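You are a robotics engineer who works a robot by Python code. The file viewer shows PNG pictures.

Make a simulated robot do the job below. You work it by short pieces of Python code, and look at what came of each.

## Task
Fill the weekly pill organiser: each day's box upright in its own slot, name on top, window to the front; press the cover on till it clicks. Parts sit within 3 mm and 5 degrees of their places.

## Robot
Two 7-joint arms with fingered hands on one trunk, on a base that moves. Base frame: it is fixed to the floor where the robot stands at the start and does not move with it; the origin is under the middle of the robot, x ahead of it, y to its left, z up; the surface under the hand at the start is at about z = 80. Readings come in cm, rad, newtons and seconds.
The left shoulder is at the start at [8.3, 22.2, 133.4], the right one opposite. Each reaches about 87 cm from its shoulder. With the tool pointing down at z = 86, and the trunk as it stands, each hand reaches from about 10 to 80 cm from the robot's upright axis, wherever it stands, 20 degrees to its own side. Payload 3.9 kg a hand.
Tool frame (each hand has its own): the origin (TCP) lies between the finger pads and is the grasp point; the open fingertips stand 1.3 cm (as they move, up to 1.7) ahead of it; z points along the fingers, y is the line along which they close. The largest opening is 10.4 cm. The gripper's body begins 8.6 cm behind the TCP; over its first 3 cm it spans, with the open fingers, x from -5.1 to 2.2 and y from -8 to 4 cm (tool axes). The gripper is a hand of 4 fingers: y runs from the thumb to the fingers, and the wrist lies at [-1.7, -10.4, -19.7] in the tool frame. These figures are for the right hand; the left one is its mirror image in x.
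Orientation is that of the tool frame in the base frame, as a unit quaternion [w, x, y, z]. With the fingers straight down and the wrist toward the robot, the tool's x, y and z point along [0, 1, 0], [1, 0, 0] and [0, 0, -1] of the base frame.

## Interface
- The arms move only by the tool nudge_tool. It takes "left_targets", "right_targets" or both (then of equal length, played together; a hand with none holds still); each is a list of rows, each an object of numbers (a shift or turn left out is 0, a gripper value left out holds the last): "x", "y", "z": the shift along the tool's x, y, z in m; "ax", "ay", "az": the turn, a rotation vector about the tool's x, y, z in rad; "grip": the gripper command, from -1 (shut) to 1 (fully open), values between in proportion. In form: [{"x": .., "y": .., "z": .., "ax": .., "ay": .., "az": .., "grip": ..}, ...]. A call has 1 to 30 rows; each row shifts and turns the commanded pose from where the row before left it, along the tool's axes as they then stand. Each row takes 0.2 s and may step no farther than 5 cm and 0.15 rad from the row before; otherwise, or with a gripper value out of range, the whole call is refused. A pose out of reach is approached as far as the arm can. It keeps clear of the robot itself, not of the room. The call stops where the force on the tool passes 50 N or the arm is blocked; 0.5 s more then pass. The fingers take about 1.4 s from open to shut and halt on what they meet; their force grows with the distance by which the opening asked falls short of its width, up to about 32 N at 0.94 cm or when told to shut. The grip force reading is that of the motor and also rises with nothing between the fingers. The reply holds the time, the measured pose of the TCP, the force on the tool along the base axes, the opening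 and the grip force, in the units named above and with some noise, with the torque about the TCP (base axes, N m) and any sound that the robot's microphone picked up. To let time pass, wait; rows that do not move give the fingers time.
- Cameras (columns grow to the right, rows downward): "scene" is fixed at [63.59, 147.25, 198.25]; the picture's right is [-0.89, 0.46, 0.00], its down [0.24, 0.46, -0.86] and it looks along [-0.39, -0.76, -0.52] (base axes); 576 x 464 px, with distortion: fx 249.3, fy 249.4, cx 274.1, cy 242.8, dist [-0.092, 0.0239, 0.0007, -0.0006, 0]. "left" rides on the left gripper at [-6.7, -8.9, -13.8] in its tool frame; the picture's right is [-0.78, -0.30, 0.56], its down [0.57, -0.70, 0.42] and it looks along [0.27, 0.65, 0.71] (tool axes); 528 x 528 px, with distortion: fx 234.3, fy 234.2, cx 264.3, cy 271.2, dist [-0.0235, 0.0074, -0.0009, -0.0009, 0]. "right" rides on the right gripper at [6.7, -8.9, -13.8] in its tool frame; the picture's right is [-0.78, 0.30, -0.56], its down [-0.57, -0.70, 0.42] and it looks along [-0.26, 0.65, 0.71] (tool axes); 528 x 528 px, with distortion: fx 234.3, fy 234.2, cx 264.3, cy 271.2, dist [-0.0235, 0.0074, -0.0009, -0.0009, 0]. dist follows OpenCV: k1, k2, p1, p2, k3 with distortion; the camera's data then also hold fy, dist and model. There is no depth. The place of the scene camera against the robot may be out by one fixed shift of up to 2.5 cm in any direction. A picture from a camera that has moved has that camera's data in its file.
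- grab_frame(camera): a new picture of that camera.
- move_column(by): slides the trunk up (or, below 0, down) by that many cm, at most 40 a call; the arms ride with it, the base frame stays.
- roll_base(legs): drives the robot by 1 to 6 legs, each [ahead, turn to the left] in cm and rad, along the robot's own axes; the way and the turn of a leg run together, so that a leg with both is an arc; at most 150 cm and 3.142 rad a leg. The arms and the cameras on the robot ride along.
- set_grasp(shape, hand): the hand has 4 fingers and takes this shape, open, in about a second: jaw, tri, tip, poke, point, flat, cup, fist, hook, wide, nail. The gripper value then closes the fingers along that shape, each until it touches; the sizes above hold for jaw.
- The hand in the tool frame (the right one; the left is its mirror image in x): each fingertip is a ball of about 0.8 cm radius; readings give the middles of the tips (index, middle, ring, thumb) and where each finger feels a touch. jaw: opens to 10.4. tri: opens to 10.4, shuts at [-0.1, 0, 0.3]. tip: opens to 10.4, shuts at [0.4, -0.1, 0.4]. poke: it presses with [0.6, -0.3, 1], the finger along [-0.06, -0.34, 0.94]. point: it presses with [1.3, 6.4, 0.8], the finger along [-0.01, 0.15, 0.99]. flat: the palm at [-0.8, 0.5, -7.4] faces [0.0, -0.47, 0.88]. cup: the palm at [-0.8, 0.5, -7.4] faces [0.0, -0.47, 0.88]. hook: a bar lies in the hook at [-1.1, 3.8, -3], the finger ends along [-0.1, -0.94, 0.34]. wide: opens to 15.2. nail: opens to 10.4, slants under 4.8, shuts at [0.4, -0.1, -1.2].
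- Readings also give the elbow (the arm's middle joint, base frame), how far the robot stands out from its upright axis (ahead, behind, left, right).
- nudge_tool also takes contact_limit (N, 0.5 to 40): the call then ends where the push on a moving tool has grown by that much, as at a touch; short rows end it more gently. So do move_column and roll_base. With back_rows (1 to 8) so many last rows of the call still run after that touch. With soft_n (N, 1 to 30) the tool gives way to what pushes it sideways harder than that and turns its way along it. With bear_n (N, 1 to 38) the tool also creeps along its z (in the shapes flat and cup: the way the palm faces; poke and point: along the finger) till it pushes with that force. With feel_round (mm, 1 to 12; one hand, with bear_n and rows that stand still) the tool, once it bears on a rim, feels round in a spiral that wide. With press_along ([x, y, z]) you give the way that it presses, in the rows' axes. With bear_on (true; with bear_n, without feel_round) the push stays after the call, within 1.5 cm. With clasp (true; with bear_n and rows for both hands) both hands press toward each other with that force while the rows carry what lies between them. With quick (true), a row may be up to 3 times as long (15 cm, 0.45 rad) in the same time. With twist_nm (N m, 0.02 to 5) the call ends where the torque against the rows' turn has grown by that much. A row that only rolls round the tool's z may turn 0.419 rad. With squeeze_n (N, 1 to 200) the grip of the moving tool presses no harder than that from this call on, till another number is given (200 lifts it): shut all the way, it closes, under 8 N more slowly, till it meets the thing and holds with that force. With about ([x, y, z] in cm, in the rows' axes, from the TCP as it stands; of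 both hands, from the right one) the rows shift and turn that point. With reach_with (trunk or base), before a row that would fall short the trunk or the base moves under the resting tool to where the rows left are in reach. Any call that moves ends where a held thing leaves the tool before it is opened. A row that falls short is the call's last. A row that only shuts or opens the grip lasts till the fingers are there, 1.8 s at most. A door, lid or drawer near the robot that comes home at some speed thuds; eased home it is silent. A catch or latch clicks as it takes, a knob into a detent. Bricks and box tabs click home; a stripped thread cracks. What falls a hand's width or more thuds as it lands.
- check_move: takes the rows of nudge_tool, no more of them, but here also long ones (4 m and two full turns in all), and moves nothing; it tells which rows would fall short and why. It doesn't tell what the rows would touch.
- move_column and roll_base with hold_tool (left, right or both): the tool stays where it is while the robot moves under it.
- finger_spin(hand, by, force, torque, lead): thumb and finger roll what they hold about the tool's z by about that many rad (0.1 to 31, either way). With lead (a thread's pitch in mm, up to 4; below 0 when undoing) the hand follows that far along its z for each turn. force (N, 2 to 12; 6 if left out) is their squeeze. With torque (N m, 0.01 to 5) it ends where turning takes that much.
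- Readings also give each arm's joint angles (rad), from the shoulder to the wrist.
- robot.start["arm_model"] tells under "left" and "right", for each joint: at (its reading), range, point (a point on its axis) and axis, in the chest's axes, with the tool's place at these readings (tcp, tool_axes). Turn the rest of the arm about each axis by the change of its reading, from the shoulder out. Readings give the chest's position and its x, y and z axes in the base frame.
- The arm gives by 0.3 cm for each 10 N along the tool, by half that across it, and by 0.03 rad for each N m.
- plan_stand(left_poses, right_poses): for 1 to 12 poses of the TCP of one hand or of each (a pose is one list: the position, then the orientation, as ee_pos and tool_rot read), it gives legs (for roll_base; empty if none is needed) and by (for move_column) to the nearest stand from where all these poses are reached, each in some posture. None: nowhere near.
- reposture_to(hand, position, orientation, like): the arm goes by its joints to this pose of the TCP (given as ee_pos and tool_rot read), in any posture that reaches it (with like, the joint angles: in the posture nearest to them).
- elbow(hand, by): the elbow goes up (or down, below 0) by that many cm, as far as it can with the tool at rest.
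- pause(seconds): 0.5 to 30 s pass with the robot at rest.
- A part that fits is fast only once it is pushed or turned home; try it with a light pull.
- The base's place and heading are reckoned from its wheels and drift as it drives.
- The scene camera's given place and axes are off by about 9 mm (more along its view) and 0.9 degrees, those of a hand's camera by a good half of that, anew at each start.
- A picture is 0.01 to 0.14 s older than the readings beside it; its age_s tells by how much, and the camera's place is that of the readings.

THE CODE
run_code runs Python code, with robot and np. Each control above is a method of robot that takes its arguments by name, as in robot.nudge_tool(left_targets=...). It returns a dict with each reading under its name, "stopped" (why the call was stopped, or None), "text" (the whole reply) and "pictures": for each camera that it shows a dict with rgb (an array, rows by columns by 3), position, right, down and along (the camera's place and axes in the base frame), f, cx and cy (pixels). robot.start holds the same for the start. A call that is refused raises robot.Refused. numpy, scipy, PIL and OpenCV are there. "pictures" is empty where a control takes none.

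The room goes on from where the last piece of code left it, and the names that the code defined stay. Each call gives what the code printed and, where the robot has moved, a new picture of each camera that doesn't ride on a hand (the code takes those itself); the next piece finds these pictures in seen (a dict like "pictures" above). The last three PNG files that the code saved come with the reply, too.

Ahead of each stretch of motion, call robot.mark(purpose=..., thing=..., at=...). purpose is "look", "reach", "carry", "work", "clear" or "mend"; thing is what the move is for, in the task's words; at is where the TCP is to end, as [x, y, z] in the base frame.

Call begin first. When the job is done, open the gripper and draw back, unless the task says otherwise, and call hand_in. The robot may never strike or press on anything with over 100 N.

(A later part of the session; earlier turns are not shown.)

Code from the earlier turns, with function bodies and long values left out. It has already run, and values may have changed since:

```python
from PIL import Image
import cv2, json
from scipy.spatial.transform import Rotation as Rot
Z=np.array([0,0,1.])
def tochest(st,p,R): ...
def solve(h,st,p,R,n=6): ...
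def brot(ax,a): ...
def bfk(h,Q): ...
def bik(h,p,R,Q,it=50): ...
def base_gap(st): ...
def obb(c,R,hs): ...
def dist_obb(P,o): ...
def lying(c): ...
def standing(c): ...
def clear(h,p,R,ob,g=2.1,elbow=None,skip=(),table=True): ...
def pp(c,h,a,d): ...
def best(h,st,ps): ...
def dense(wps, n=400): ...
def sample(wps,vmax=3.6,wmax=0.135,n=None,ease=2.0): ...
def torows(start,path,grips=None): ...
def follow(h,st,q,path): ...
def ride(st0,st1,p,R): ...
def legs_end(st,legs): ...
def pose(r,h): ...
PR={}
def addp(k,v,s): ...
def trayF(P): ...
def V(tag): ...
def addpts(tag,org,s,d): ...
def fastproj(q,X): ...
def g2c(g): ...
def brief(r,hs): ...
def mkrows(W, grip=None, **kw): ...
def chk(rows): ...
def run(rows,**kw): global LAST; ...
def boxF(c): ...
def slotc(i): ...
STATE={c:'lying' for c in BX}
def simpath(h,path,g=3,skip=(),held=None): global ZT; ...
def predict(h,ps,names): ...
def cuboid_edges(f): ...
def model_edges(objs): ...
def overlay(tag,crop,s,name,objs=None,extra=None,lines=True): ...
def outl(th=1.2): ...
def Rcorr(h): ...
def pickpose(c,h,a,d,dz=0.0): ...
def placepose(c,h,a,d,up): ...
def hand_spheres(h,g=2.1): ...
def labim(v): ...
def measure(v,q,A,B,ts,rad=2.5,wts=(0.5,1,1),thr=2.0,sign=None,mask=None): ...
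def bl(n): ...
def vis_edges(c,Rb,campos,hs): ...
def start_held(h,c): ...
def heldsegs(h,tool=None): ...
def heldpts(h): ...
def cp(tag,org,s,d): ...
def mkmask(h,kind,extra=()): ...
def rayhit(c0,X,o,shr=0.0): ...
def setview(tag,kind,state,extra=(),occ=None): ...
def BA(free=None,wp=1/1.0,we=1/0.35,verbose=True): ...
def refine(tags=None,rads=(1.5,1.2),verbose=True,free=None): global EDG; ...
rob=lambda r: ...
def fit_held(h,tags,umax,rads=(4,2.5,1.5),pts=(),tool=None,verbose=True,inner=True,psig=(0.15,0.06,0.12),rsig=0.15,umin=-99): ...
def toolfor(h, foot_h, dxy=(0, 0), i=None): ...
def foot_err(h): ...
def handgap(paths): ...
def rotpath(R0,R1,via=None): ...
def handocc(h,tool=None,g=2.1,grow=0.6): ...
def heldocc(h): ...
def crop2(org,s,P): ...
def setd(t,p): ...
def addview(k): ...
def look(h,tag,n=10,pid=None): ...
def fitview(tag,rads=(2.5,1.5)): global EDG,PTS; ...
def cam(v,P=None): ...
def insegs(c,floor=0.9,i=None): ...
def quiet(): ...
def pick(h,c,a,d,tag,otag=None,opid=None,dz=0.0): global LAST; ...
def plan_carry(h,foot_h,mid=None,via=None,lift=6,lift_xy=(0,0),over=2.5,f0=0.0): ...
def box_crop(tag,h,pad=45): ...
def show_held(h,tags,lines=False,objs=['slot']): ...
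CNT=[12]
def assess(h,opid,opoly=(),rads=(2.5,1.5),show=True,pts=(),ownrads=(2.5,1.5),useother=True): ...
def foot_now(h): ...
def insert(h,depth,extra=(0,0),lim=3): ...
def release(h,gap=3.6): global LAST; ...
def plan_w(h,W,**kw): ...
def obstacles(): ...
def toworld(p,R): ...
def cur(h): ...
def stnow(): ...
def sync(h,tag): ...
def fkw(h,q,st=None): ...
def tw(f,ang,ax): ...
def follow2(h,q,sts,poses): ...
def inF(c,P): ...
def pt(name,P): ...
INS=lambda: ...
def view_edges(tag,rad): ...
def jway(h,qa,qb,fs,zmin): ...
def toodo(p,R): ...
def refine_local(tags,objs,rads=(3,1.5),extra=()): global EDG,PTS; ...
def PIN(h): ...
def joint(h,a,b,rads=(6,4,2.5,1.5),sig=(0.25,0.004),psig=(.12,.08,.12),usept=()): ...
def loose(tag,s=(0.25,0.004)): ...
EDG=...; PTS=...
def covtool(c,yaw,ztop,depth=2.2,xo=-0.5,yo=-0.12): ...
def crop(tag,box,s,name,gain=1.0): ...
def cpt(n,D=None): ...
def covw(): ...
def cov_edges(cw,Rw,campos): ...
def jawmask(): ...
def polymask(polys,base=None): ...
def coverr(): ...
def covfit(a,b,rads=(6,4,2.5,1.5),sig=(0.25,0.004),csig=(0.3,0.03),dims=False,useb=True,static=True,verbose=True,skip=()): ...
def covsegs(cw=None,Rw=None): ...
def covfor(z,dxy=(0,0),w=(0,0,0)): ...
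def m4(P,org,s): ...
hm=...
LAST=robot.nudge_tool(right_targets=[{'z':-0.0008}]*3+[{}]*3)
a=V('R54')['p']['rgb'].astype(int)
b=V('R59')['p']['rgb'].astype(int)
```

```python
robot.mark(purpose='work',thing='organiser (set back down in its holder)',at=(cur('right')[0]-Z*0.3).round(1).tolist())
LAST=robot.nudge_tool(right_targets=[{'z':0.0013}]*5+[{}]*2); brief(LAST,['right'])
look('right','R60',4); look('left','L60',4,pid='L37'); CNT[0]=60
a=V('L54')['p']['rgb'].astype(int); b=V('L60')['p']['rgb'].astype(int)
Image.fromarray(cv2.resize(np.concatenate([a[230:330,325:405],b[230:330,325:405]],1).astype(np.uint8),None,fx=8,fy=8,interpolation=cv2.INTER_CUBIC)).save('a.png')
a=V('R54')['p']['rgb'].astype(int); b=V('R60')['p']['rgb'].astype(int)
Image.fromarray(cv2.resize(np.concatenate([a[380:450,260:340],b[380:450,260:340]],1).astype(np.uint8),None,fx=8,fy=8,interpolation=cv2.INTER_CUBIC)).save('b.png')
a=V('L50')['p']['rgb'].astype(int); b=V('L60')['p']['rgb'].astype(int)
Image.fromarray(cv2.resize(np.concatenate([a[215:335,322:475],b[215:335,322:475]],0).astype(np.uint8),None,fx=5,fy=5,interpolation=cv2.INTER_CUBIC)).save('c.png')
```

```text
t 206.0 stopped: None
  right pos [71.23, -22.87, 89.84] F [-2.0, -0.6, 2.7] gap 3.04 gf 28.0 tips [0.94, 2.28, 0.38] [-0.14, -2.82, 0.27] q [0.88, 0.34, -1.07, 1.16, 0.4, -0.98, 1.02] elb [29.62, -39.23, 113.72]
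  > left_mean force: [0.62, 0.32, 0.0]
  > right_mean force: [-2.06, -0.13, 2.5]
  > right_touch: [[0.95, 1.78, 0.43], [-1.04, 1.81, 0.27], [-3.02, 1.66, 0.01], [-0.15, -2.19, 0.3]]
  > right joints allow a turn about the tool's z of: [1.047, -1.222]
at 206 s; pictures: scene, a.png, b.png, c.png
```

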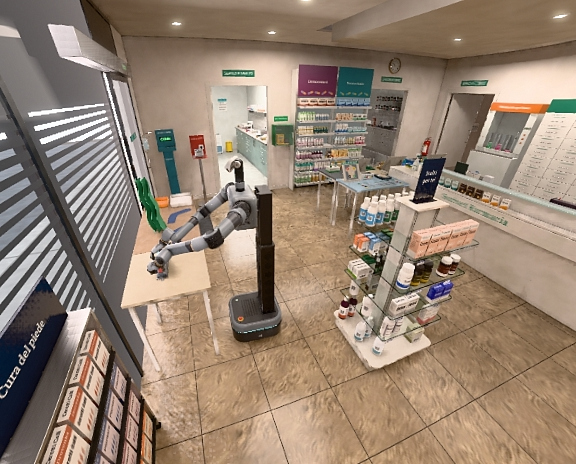

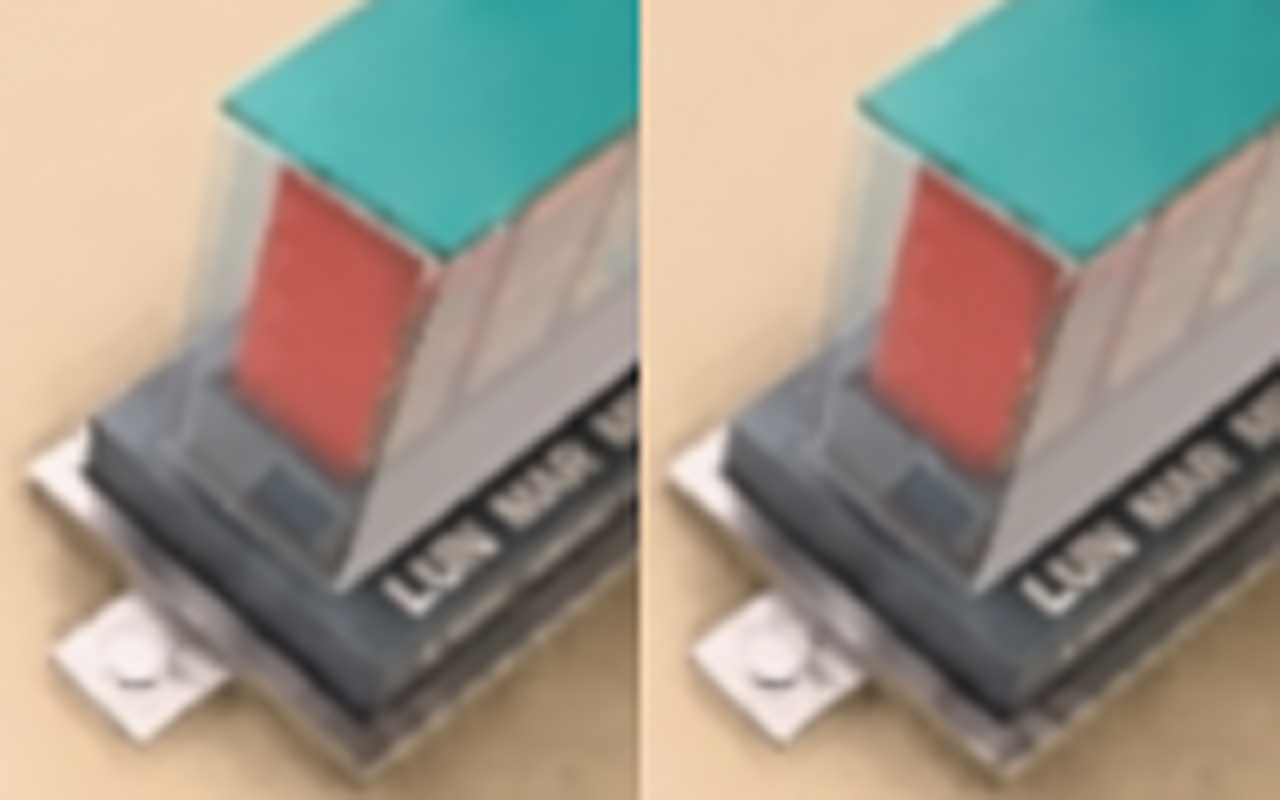

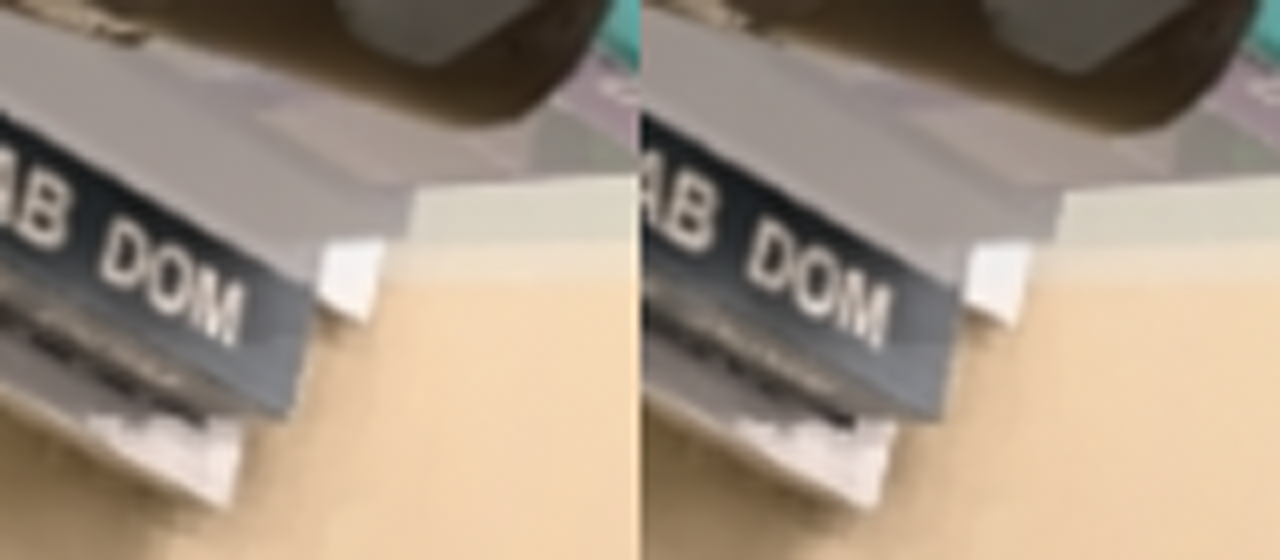

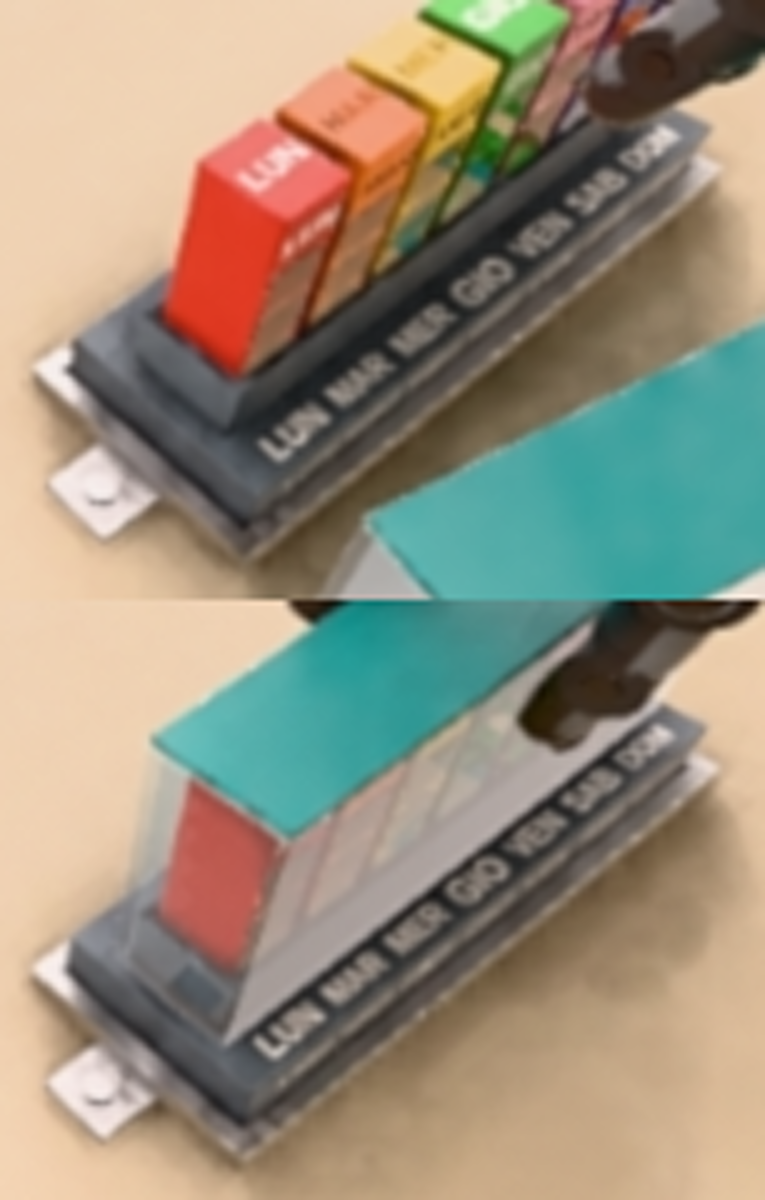

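```python
h='right'
for i in range(6): PR[f'vR60_{i}']=PR[f'vR54_{i}']
sync(h,'R60'); p0,R0=cur(h); pl,Rl=cur('left')
Rend=R0@Rot.from_rotvec([-np.radians(35),0,0]).as_matrix(); print(Rend.round(2))
rp=rotpath(R0,Rend); pend=np.array([53,-24.5,96.5])
Wr=[(p0+Z*5,R0),(p0+[-4,-0.3,8],rp(.25)),(np.array([59,-24,98.3]),rp(.7)),(pend,Rend)]
Wl=[(pl+[-13,6,3],Rl)]
robot.mark(purpose='clear',thing='cover',at=pend.tolist())
rows,paths=mkrows({'right':Wr,'left':Wl},vmax=3.2,wmax=0.12,grip={'right':{1:1.0},'left':{0:1.0}})
o,Rt=trayF(PR); cob=obb(o+Z*7.2,Rt,(2.02,9.6,4.5))
tips=np.array([[1.2,5.9,.3],[-1.1,6,.4],[-3.5,6,0],[0,-6,.1],[1,4.1,.4],[-3.3,4.1,.1],[0,-4.2,.3]])
print([round(float(dist_obb(p+tips@R.T,cob).min())-0.9,1) for p,R in paths['right']]); handgap(paths)
if Rend[0,2]>0.4 and chk(rows):
    LAST=robot.nudge_tool(right_targets=[{'grip':g2c(6.6)}],squeeze_n=200); brief(LAST,[h])
    run(rows)
    look('right','R61'); look('left','L61'); CNT[0]=61
    overlay('R61',(0,0,528,528),2,'a.png',objs=[],extra=[]); overlay('L61',(0,0,528,528),2,'b.png',objs=[],extra=[])
```

```text
[[ 0.12  0.81  0.58]
 [ 0.99 -0.1  -0.06]
 [ 0.01  0.58 -0.81]]
[1.1, 1.1, 3.1, 4.8, 5.9, 7.0, 8.7, 10.4, 11.5, 11.9]
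hand gap 16.7 at 0
CHECK 10 rows: every row is in reach
t 207.5 stopped: None
  right pos [71.21, -22.87, 89.6] F [0.7, -0.2, 0.4] gap 6.92 gf 0.3 tips [1.13, 4.17, 0.35] [-0.01, -4.31, 0.33] q [0.88, 0.33, -1.07, 1.16, 0.39, -0.98, 1.02] elb [29.44, -39.15, 113.59]
  > left_mean force: [-0.01, 0.05, -0.02]
  > right_mean force: [-0.64, -0.27, 1.12]
  > right joints allow a turn about the tool's z of: [1.047, -1.222]
t 209.9 stopped: None
  right pos [53.29, -24.55, 96.48] F [0.2, -0.1, 0.3] gap 10.14 gf 0.0 tips [1.15, 5.91, 0.33] [-0.02, -6.14, 0.07] q [0.28, 0.78, -1.12, 2.0, -0.75, -1.04, 1.61] elb [10.9, -50.25, 109.08]
  left pos [59.43, 6.22, 99.89] F [0.0, 0.3, 1.0] gap 9.13 gf 0.0 tips [-1.19, 5.81, 0.28] [-0.01, -6.06, 0.13] q [0.91, 1.68, -1.4, 2.17, 1.35, -0.28, 0.75] elb [29.94, 38.31, 134.43]
  > left joints allow a turn about the tool's z of: [0.0, 0.0]
  > right joints allow a turn about the tool's z of: [1.745, -4.014]
at 212 s; pictures: scene, a.png, b.png
```

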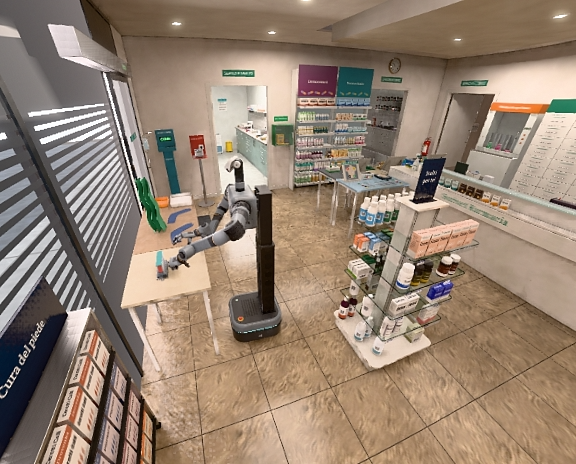

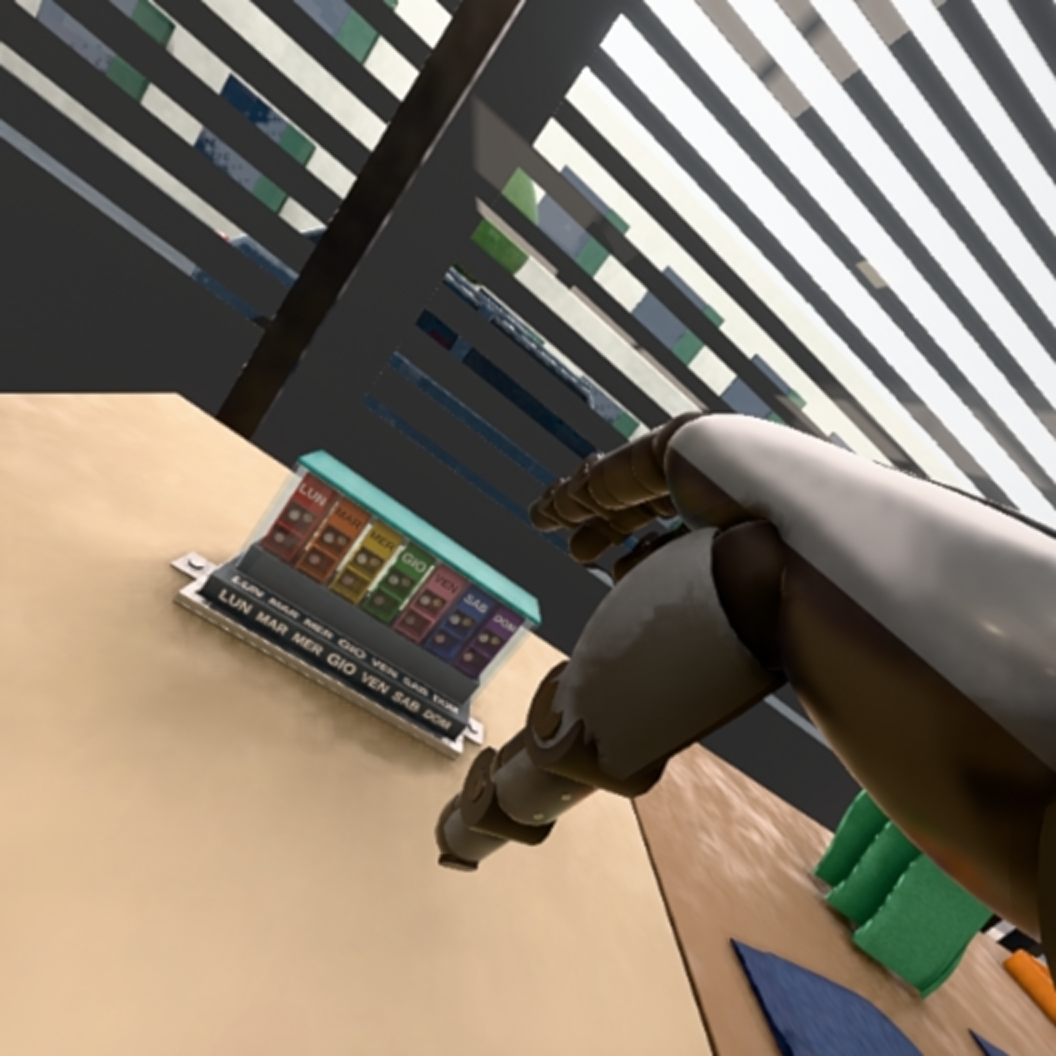

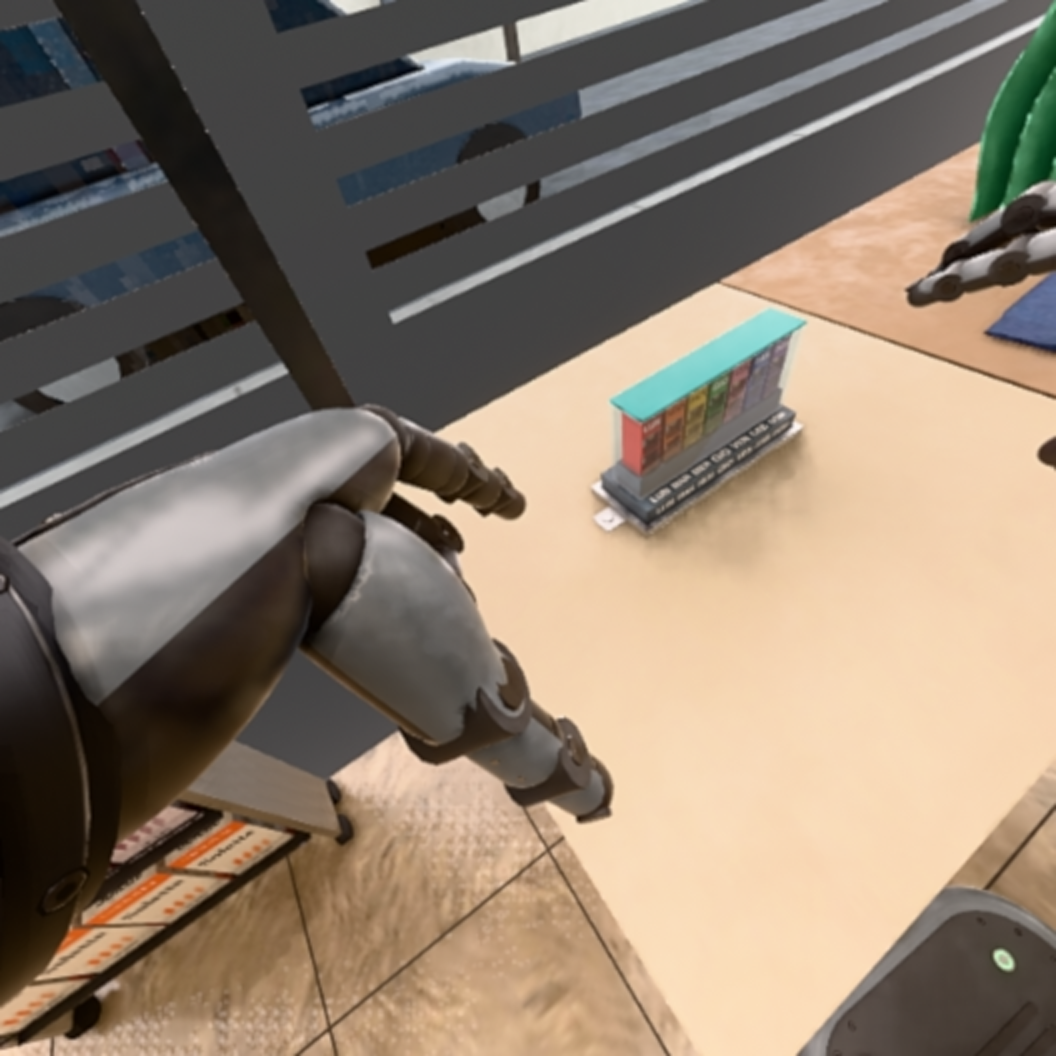

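```python
setview('R61','open',STATE); loose('R61')
o,Rt=trayF(PR); V('R61')['occ']=[obb(o+Z*11.4,Rt,(2.1,9.7,.3))]
fitview('R61',(4,2.5,1.5))
q=cam(V('R61')); print(Rt.T@(q['position']-o))
def rect(tag,X0,name,s=55,y=(-11.5,11.5),z=(-1.5,13),marks=()):
    q=cam(V(tag)); ys=np.arange(y[1],y[0],-1/s); zs=np.arange(z[1],z[0],-1/s); YY,ZZ=np.meshgrid(ys,zs)
    P=o+np.stack([np.full(YY.size,X0),YY.ravel(),ZZ.ravel()],1)@Rt.T; uv=fastproj(q,P).reshape(*YY.shape,2).astype(np.float32)
    im=cv2.remap(V(tag)['p']['rgb'],uv[...,0],uv[...,1],cv2.INTER_CUBIC); im=(255*(im/255.)**0.7).astype(np.uint8); raw=im.copy()
    for m in marks:
        for a,b in((0,40),(im.shape[1]//2-15,im.shape[1]//2+15),(im.shape[1]-40,im.shape[1])): cv2.line(im,(a,int((z[1]-m)*s)),(b,int((z[1]-m)*s)),(0,255,0),1)
    Image.fromarray(im).save(name); return raw,ys,zs
raw,ys,zs=rect('R61',-2.01,'a.png',marks=(2.44,2.44+8.975,2.44+8.725))
g=raw.astype(float).mean(2)
for y0,y1 in((-9,-5),(-2,2),(5,9)):
    pr=g[:,(ys>y0)&(ys<y1)].mean(1); print(y0,[(round(z,2),int(v)) for z,v in zip(zs[::4],pr[::4]) if 0.8<z<3.4])
overlay('R61',(80,215,280,385),6,'b.png',objs=['plinth','block'],extra=covsegs(o+Z*2.44,Rt),lines=False)
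```

```text
R61 edges 97 view corr [ 0.027  0.102  0.137  0.001 -0.002  0.   ]
[-31.94827633   2.2180989   22.43590203]
-9 [(np.float64(3.33), 80), (np.float64(3.25), 81), (np.float64(3.18), 84), (np.float64(3.11), 90), (np.float64(3.04), 93), (np.float64(2.96), 90), (np.float64(2.89), 82), (np.float64(2.82), 78), (np.float64(2.75), 89), (np.float64(2.67), 109), (np.float64(2.6), 129), (np.float64(2.53), 142), (np.float64(2.45), 148), (np.float64(2.38), 150), (np.float64(2.31), 145), (np.float64(2.24), 131), (np.float64(2.16), 112), (np.float64(2.09), 97), (np.float64(2.02), 94), (np.float64(1.95), 98), (np.float64(1.87), 100), (np.float64(1.8), 95), (np.float64(1.73), 85), (np.float64(1.65), 76), (np.float64(1.58), 70), (np.float64(1.51), 70), (np.float64(1.44), 77), (np.float64(1.36), 91), (np.float64(1.29), 108), (np.float64(1.22), 121), (np.float64(1.15), 129), (np.float64(1.07), 132), (np.float64(1.0), 132), (np.float64(0.93), 133), (np.float64(0.85), 134)]
-2 [(np.float64(3.33), 81), (np.float64(3.25), 81), (np.float64(3.18), 85), (np.float64(3.11), 90), (np.float64(3.04), 94), (np.float64(2.96), 91), (np.float64(2.89), 82), (np.float64(2.82), 79), (np.float64(2.75), 89), (np.float64(2.67), 106), (np.float64(2.6), 118), (np.float64(2.53), 123), (np.float64(2.45), 125), (np.float64(2.38), 128), (np.float64(2.31), 126), (np.float64(2.24), 118), (np.float64(2.16), 104), (np.float64(2.09), 93), (np.float64(2.02), 92), (np.float64(1.95), 98), (np.float64(1.87), 101), (np.float64(1.8), 95), (np.float64(1.73), 85), (np.float64(1.65), 76), (np.float64(1.58), 71), (np.float64(1.51), 75), (np.float64(1.44), 87), (np.float64(1.36), 103), (np.float64(1.29), 118), (np.float64(1.22), 126), (np.float64(1.15), 125), (np.float64(1.07), 122), (np.float64(1.0), 119), (np.float64(0.93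), 118), (np.float64(0.85), 119)]
5 [(np.float64(3.33), 81), (np.float64(3.25), 81), (np.float64(3.18), 85), (np.float64(3.11), 92), (np.float64(3.04), 98), (np.float64(2.96), 94), (np.float64(2.89), 84), (np.float64(2.82), 79), (np.float64(2.75), 89), (np.float64(2.67), 111), (np.float64(2.6), 131), (np.float64(2.53), 143), (np.float64(2.45), 151), (np.float64(2.38), 155), (np.float64(2.31), 152), (np.float64(2.24), 138), (np.float64(2.16), 117), (np.float64(2.09), 103), (np.float64(2.02), 104), (np.float64(1.95), 111), (np.float64(1.87), 112), (np.float64(1.8), 102), (np.float64(1.73), 88), (np.float64(1.65), 78), (np.float64(1.58), 73), (np.float64(1.51), 72), (np.float64(1.44), 78), (np.float64(1.36), 92), (np.float64(1.29), 108), (np.float64(1.22), 122), (np.float64(1.15), 129), (np.float64(1.07), 131), (np.float64(1.0), 131), (np.float64(0.93), 133), (np.float64(0.85), 134)]
at 212 s; pictures: a.png, b.png
```

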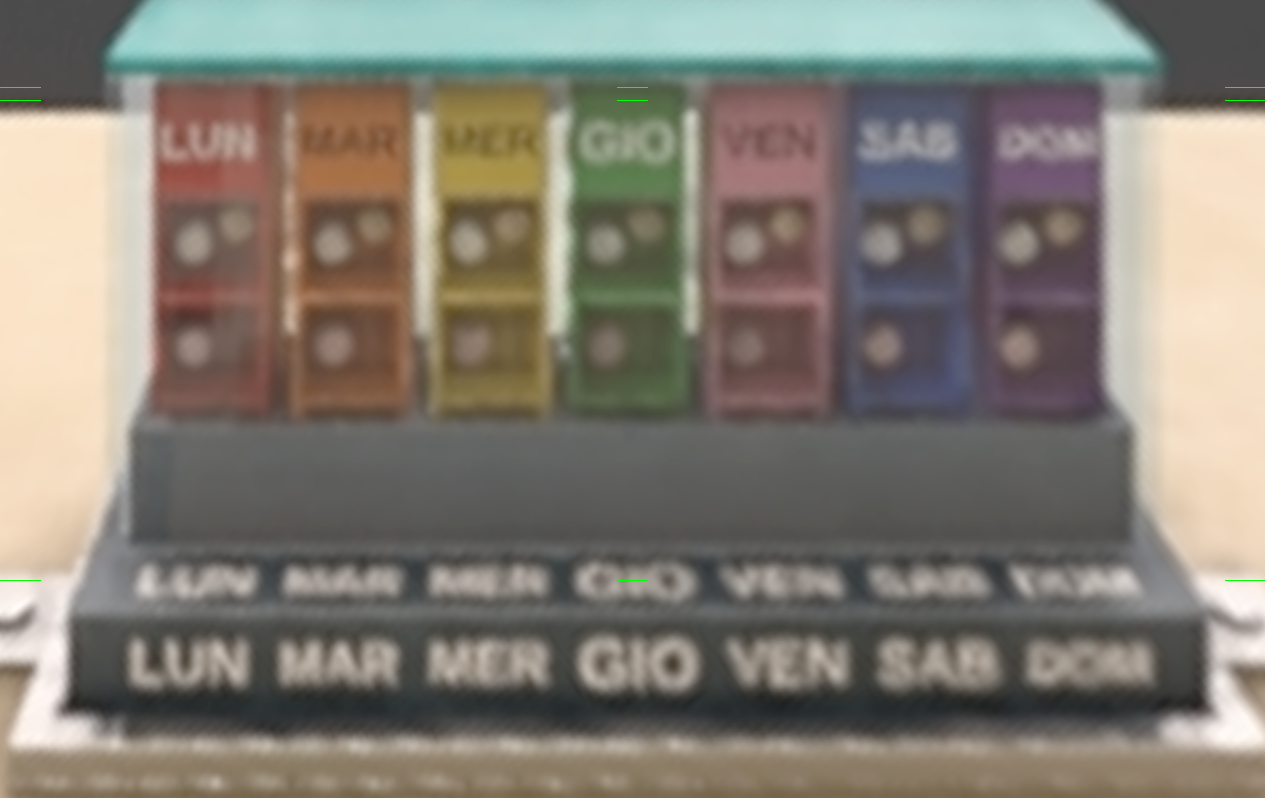

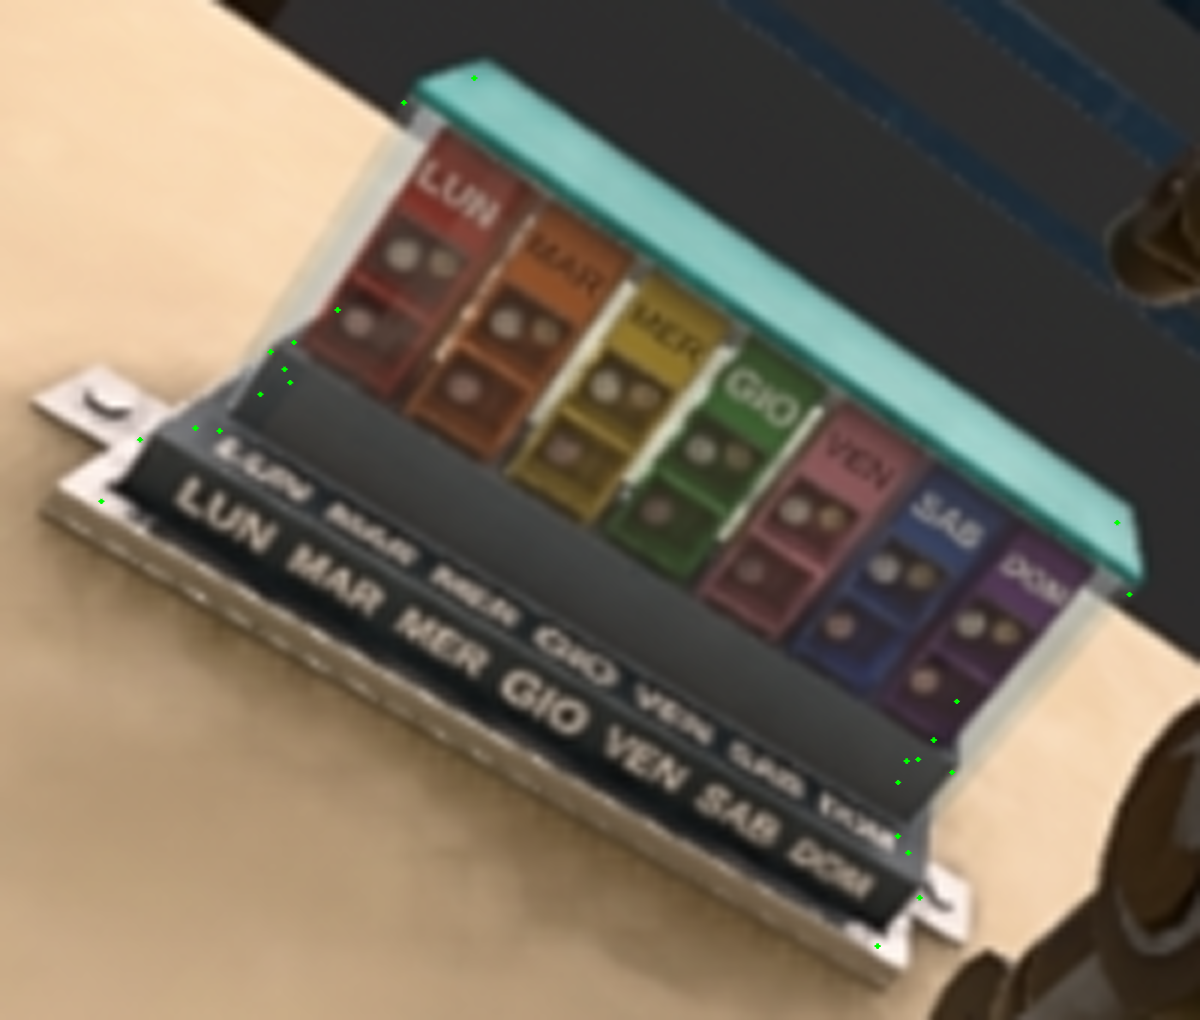

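```python
E0,P0=EDG,PTS; PTS=[]; EDG=[]
addpts('R61',(80,215),6,{('plinth',-1,1,1):(155,428),('plinth',-1,1,0):(117,488),('plinth',-1,-1,1):(924,883),('plinth',-1,-1,0):(890,930),('block',-1,1,0):(228,408),('block',-1,-1,0):(915,820),('block',-1,1,1):(276,346),('block',-1,-1,1):(949,766)})
try: BA(free=[f'vR61_{i}' for i in range(6)])
finally: EDG,PTS=E0,P0
raw,ys,zs=rect('R61',-2.01,'a.png',marks=(2.44,2.44+8.975,2.44+8.725))
lab=cv2.cvtColor(raw,cv2.COLOR_RGB2LAB).astype(float)
for y0,y1 in((-8.5,-6),(-1,1),(6,8.5)):
    pr=lab[:,(ys>y0)&(ys<y1),1].mean(1); k=(zs>10.6)&(zs<12.0); d=np.gradient(cv2.GaussianBlur(pr[:,None],(1,9),2)[:,0]); z=zs[k][np.argmax(d[k])]
    print('teal underside',round(z,2),'-> rim over plinth',round(z-8.725-2.44,2))
overlay('R61',(80,215,280,385),6,'b.png',objs=['plinth','block'],extra=covsegs(o+Z*2.44,Rt),lines=False)
```

```text
{}
vR61_0=-0.128(0.156) vR61_1=0.127(0.135) vR61_2=-0.033(0.146) vR61_3=0.002(0.003) vR61_4=0.001(0.003) vR61_5=0.000(0.003)
teal underside 11.24 -> rim over plinth 0.07
teal underside 11.33 -> rim over plinth 0.16
teal underside 11.31 -> rim over plinth 0.14
at 212 s; pictures: a.png, b.png
```

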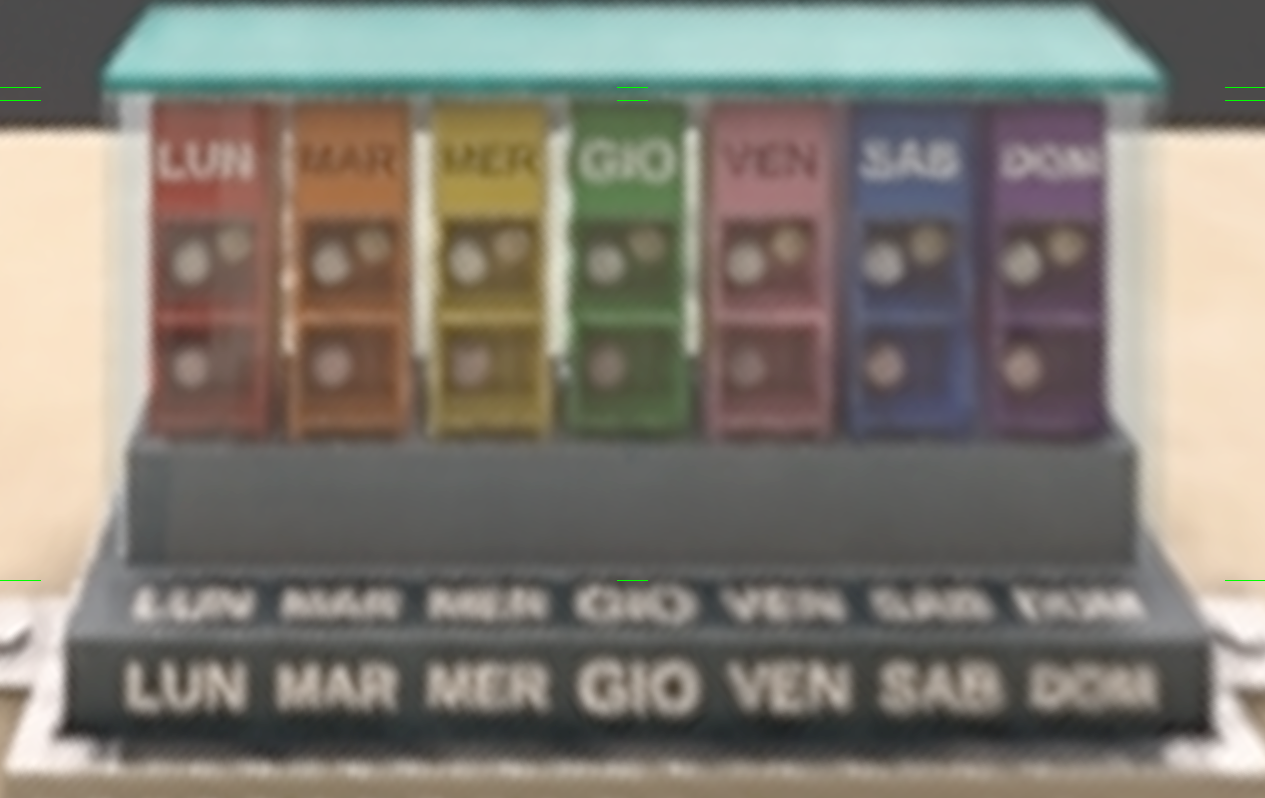

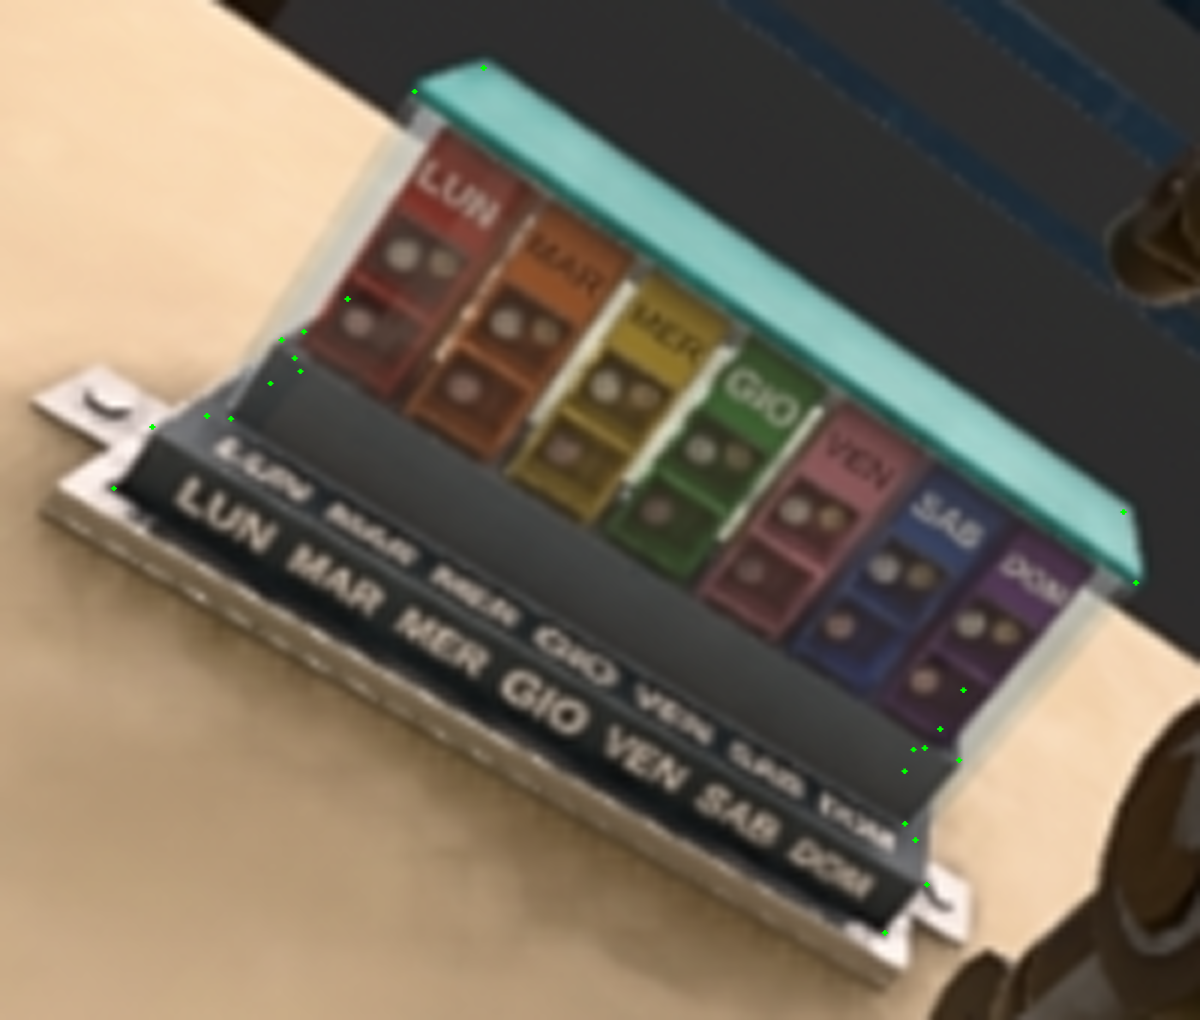

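Request:
hand_in()

```text
Handed in.
```

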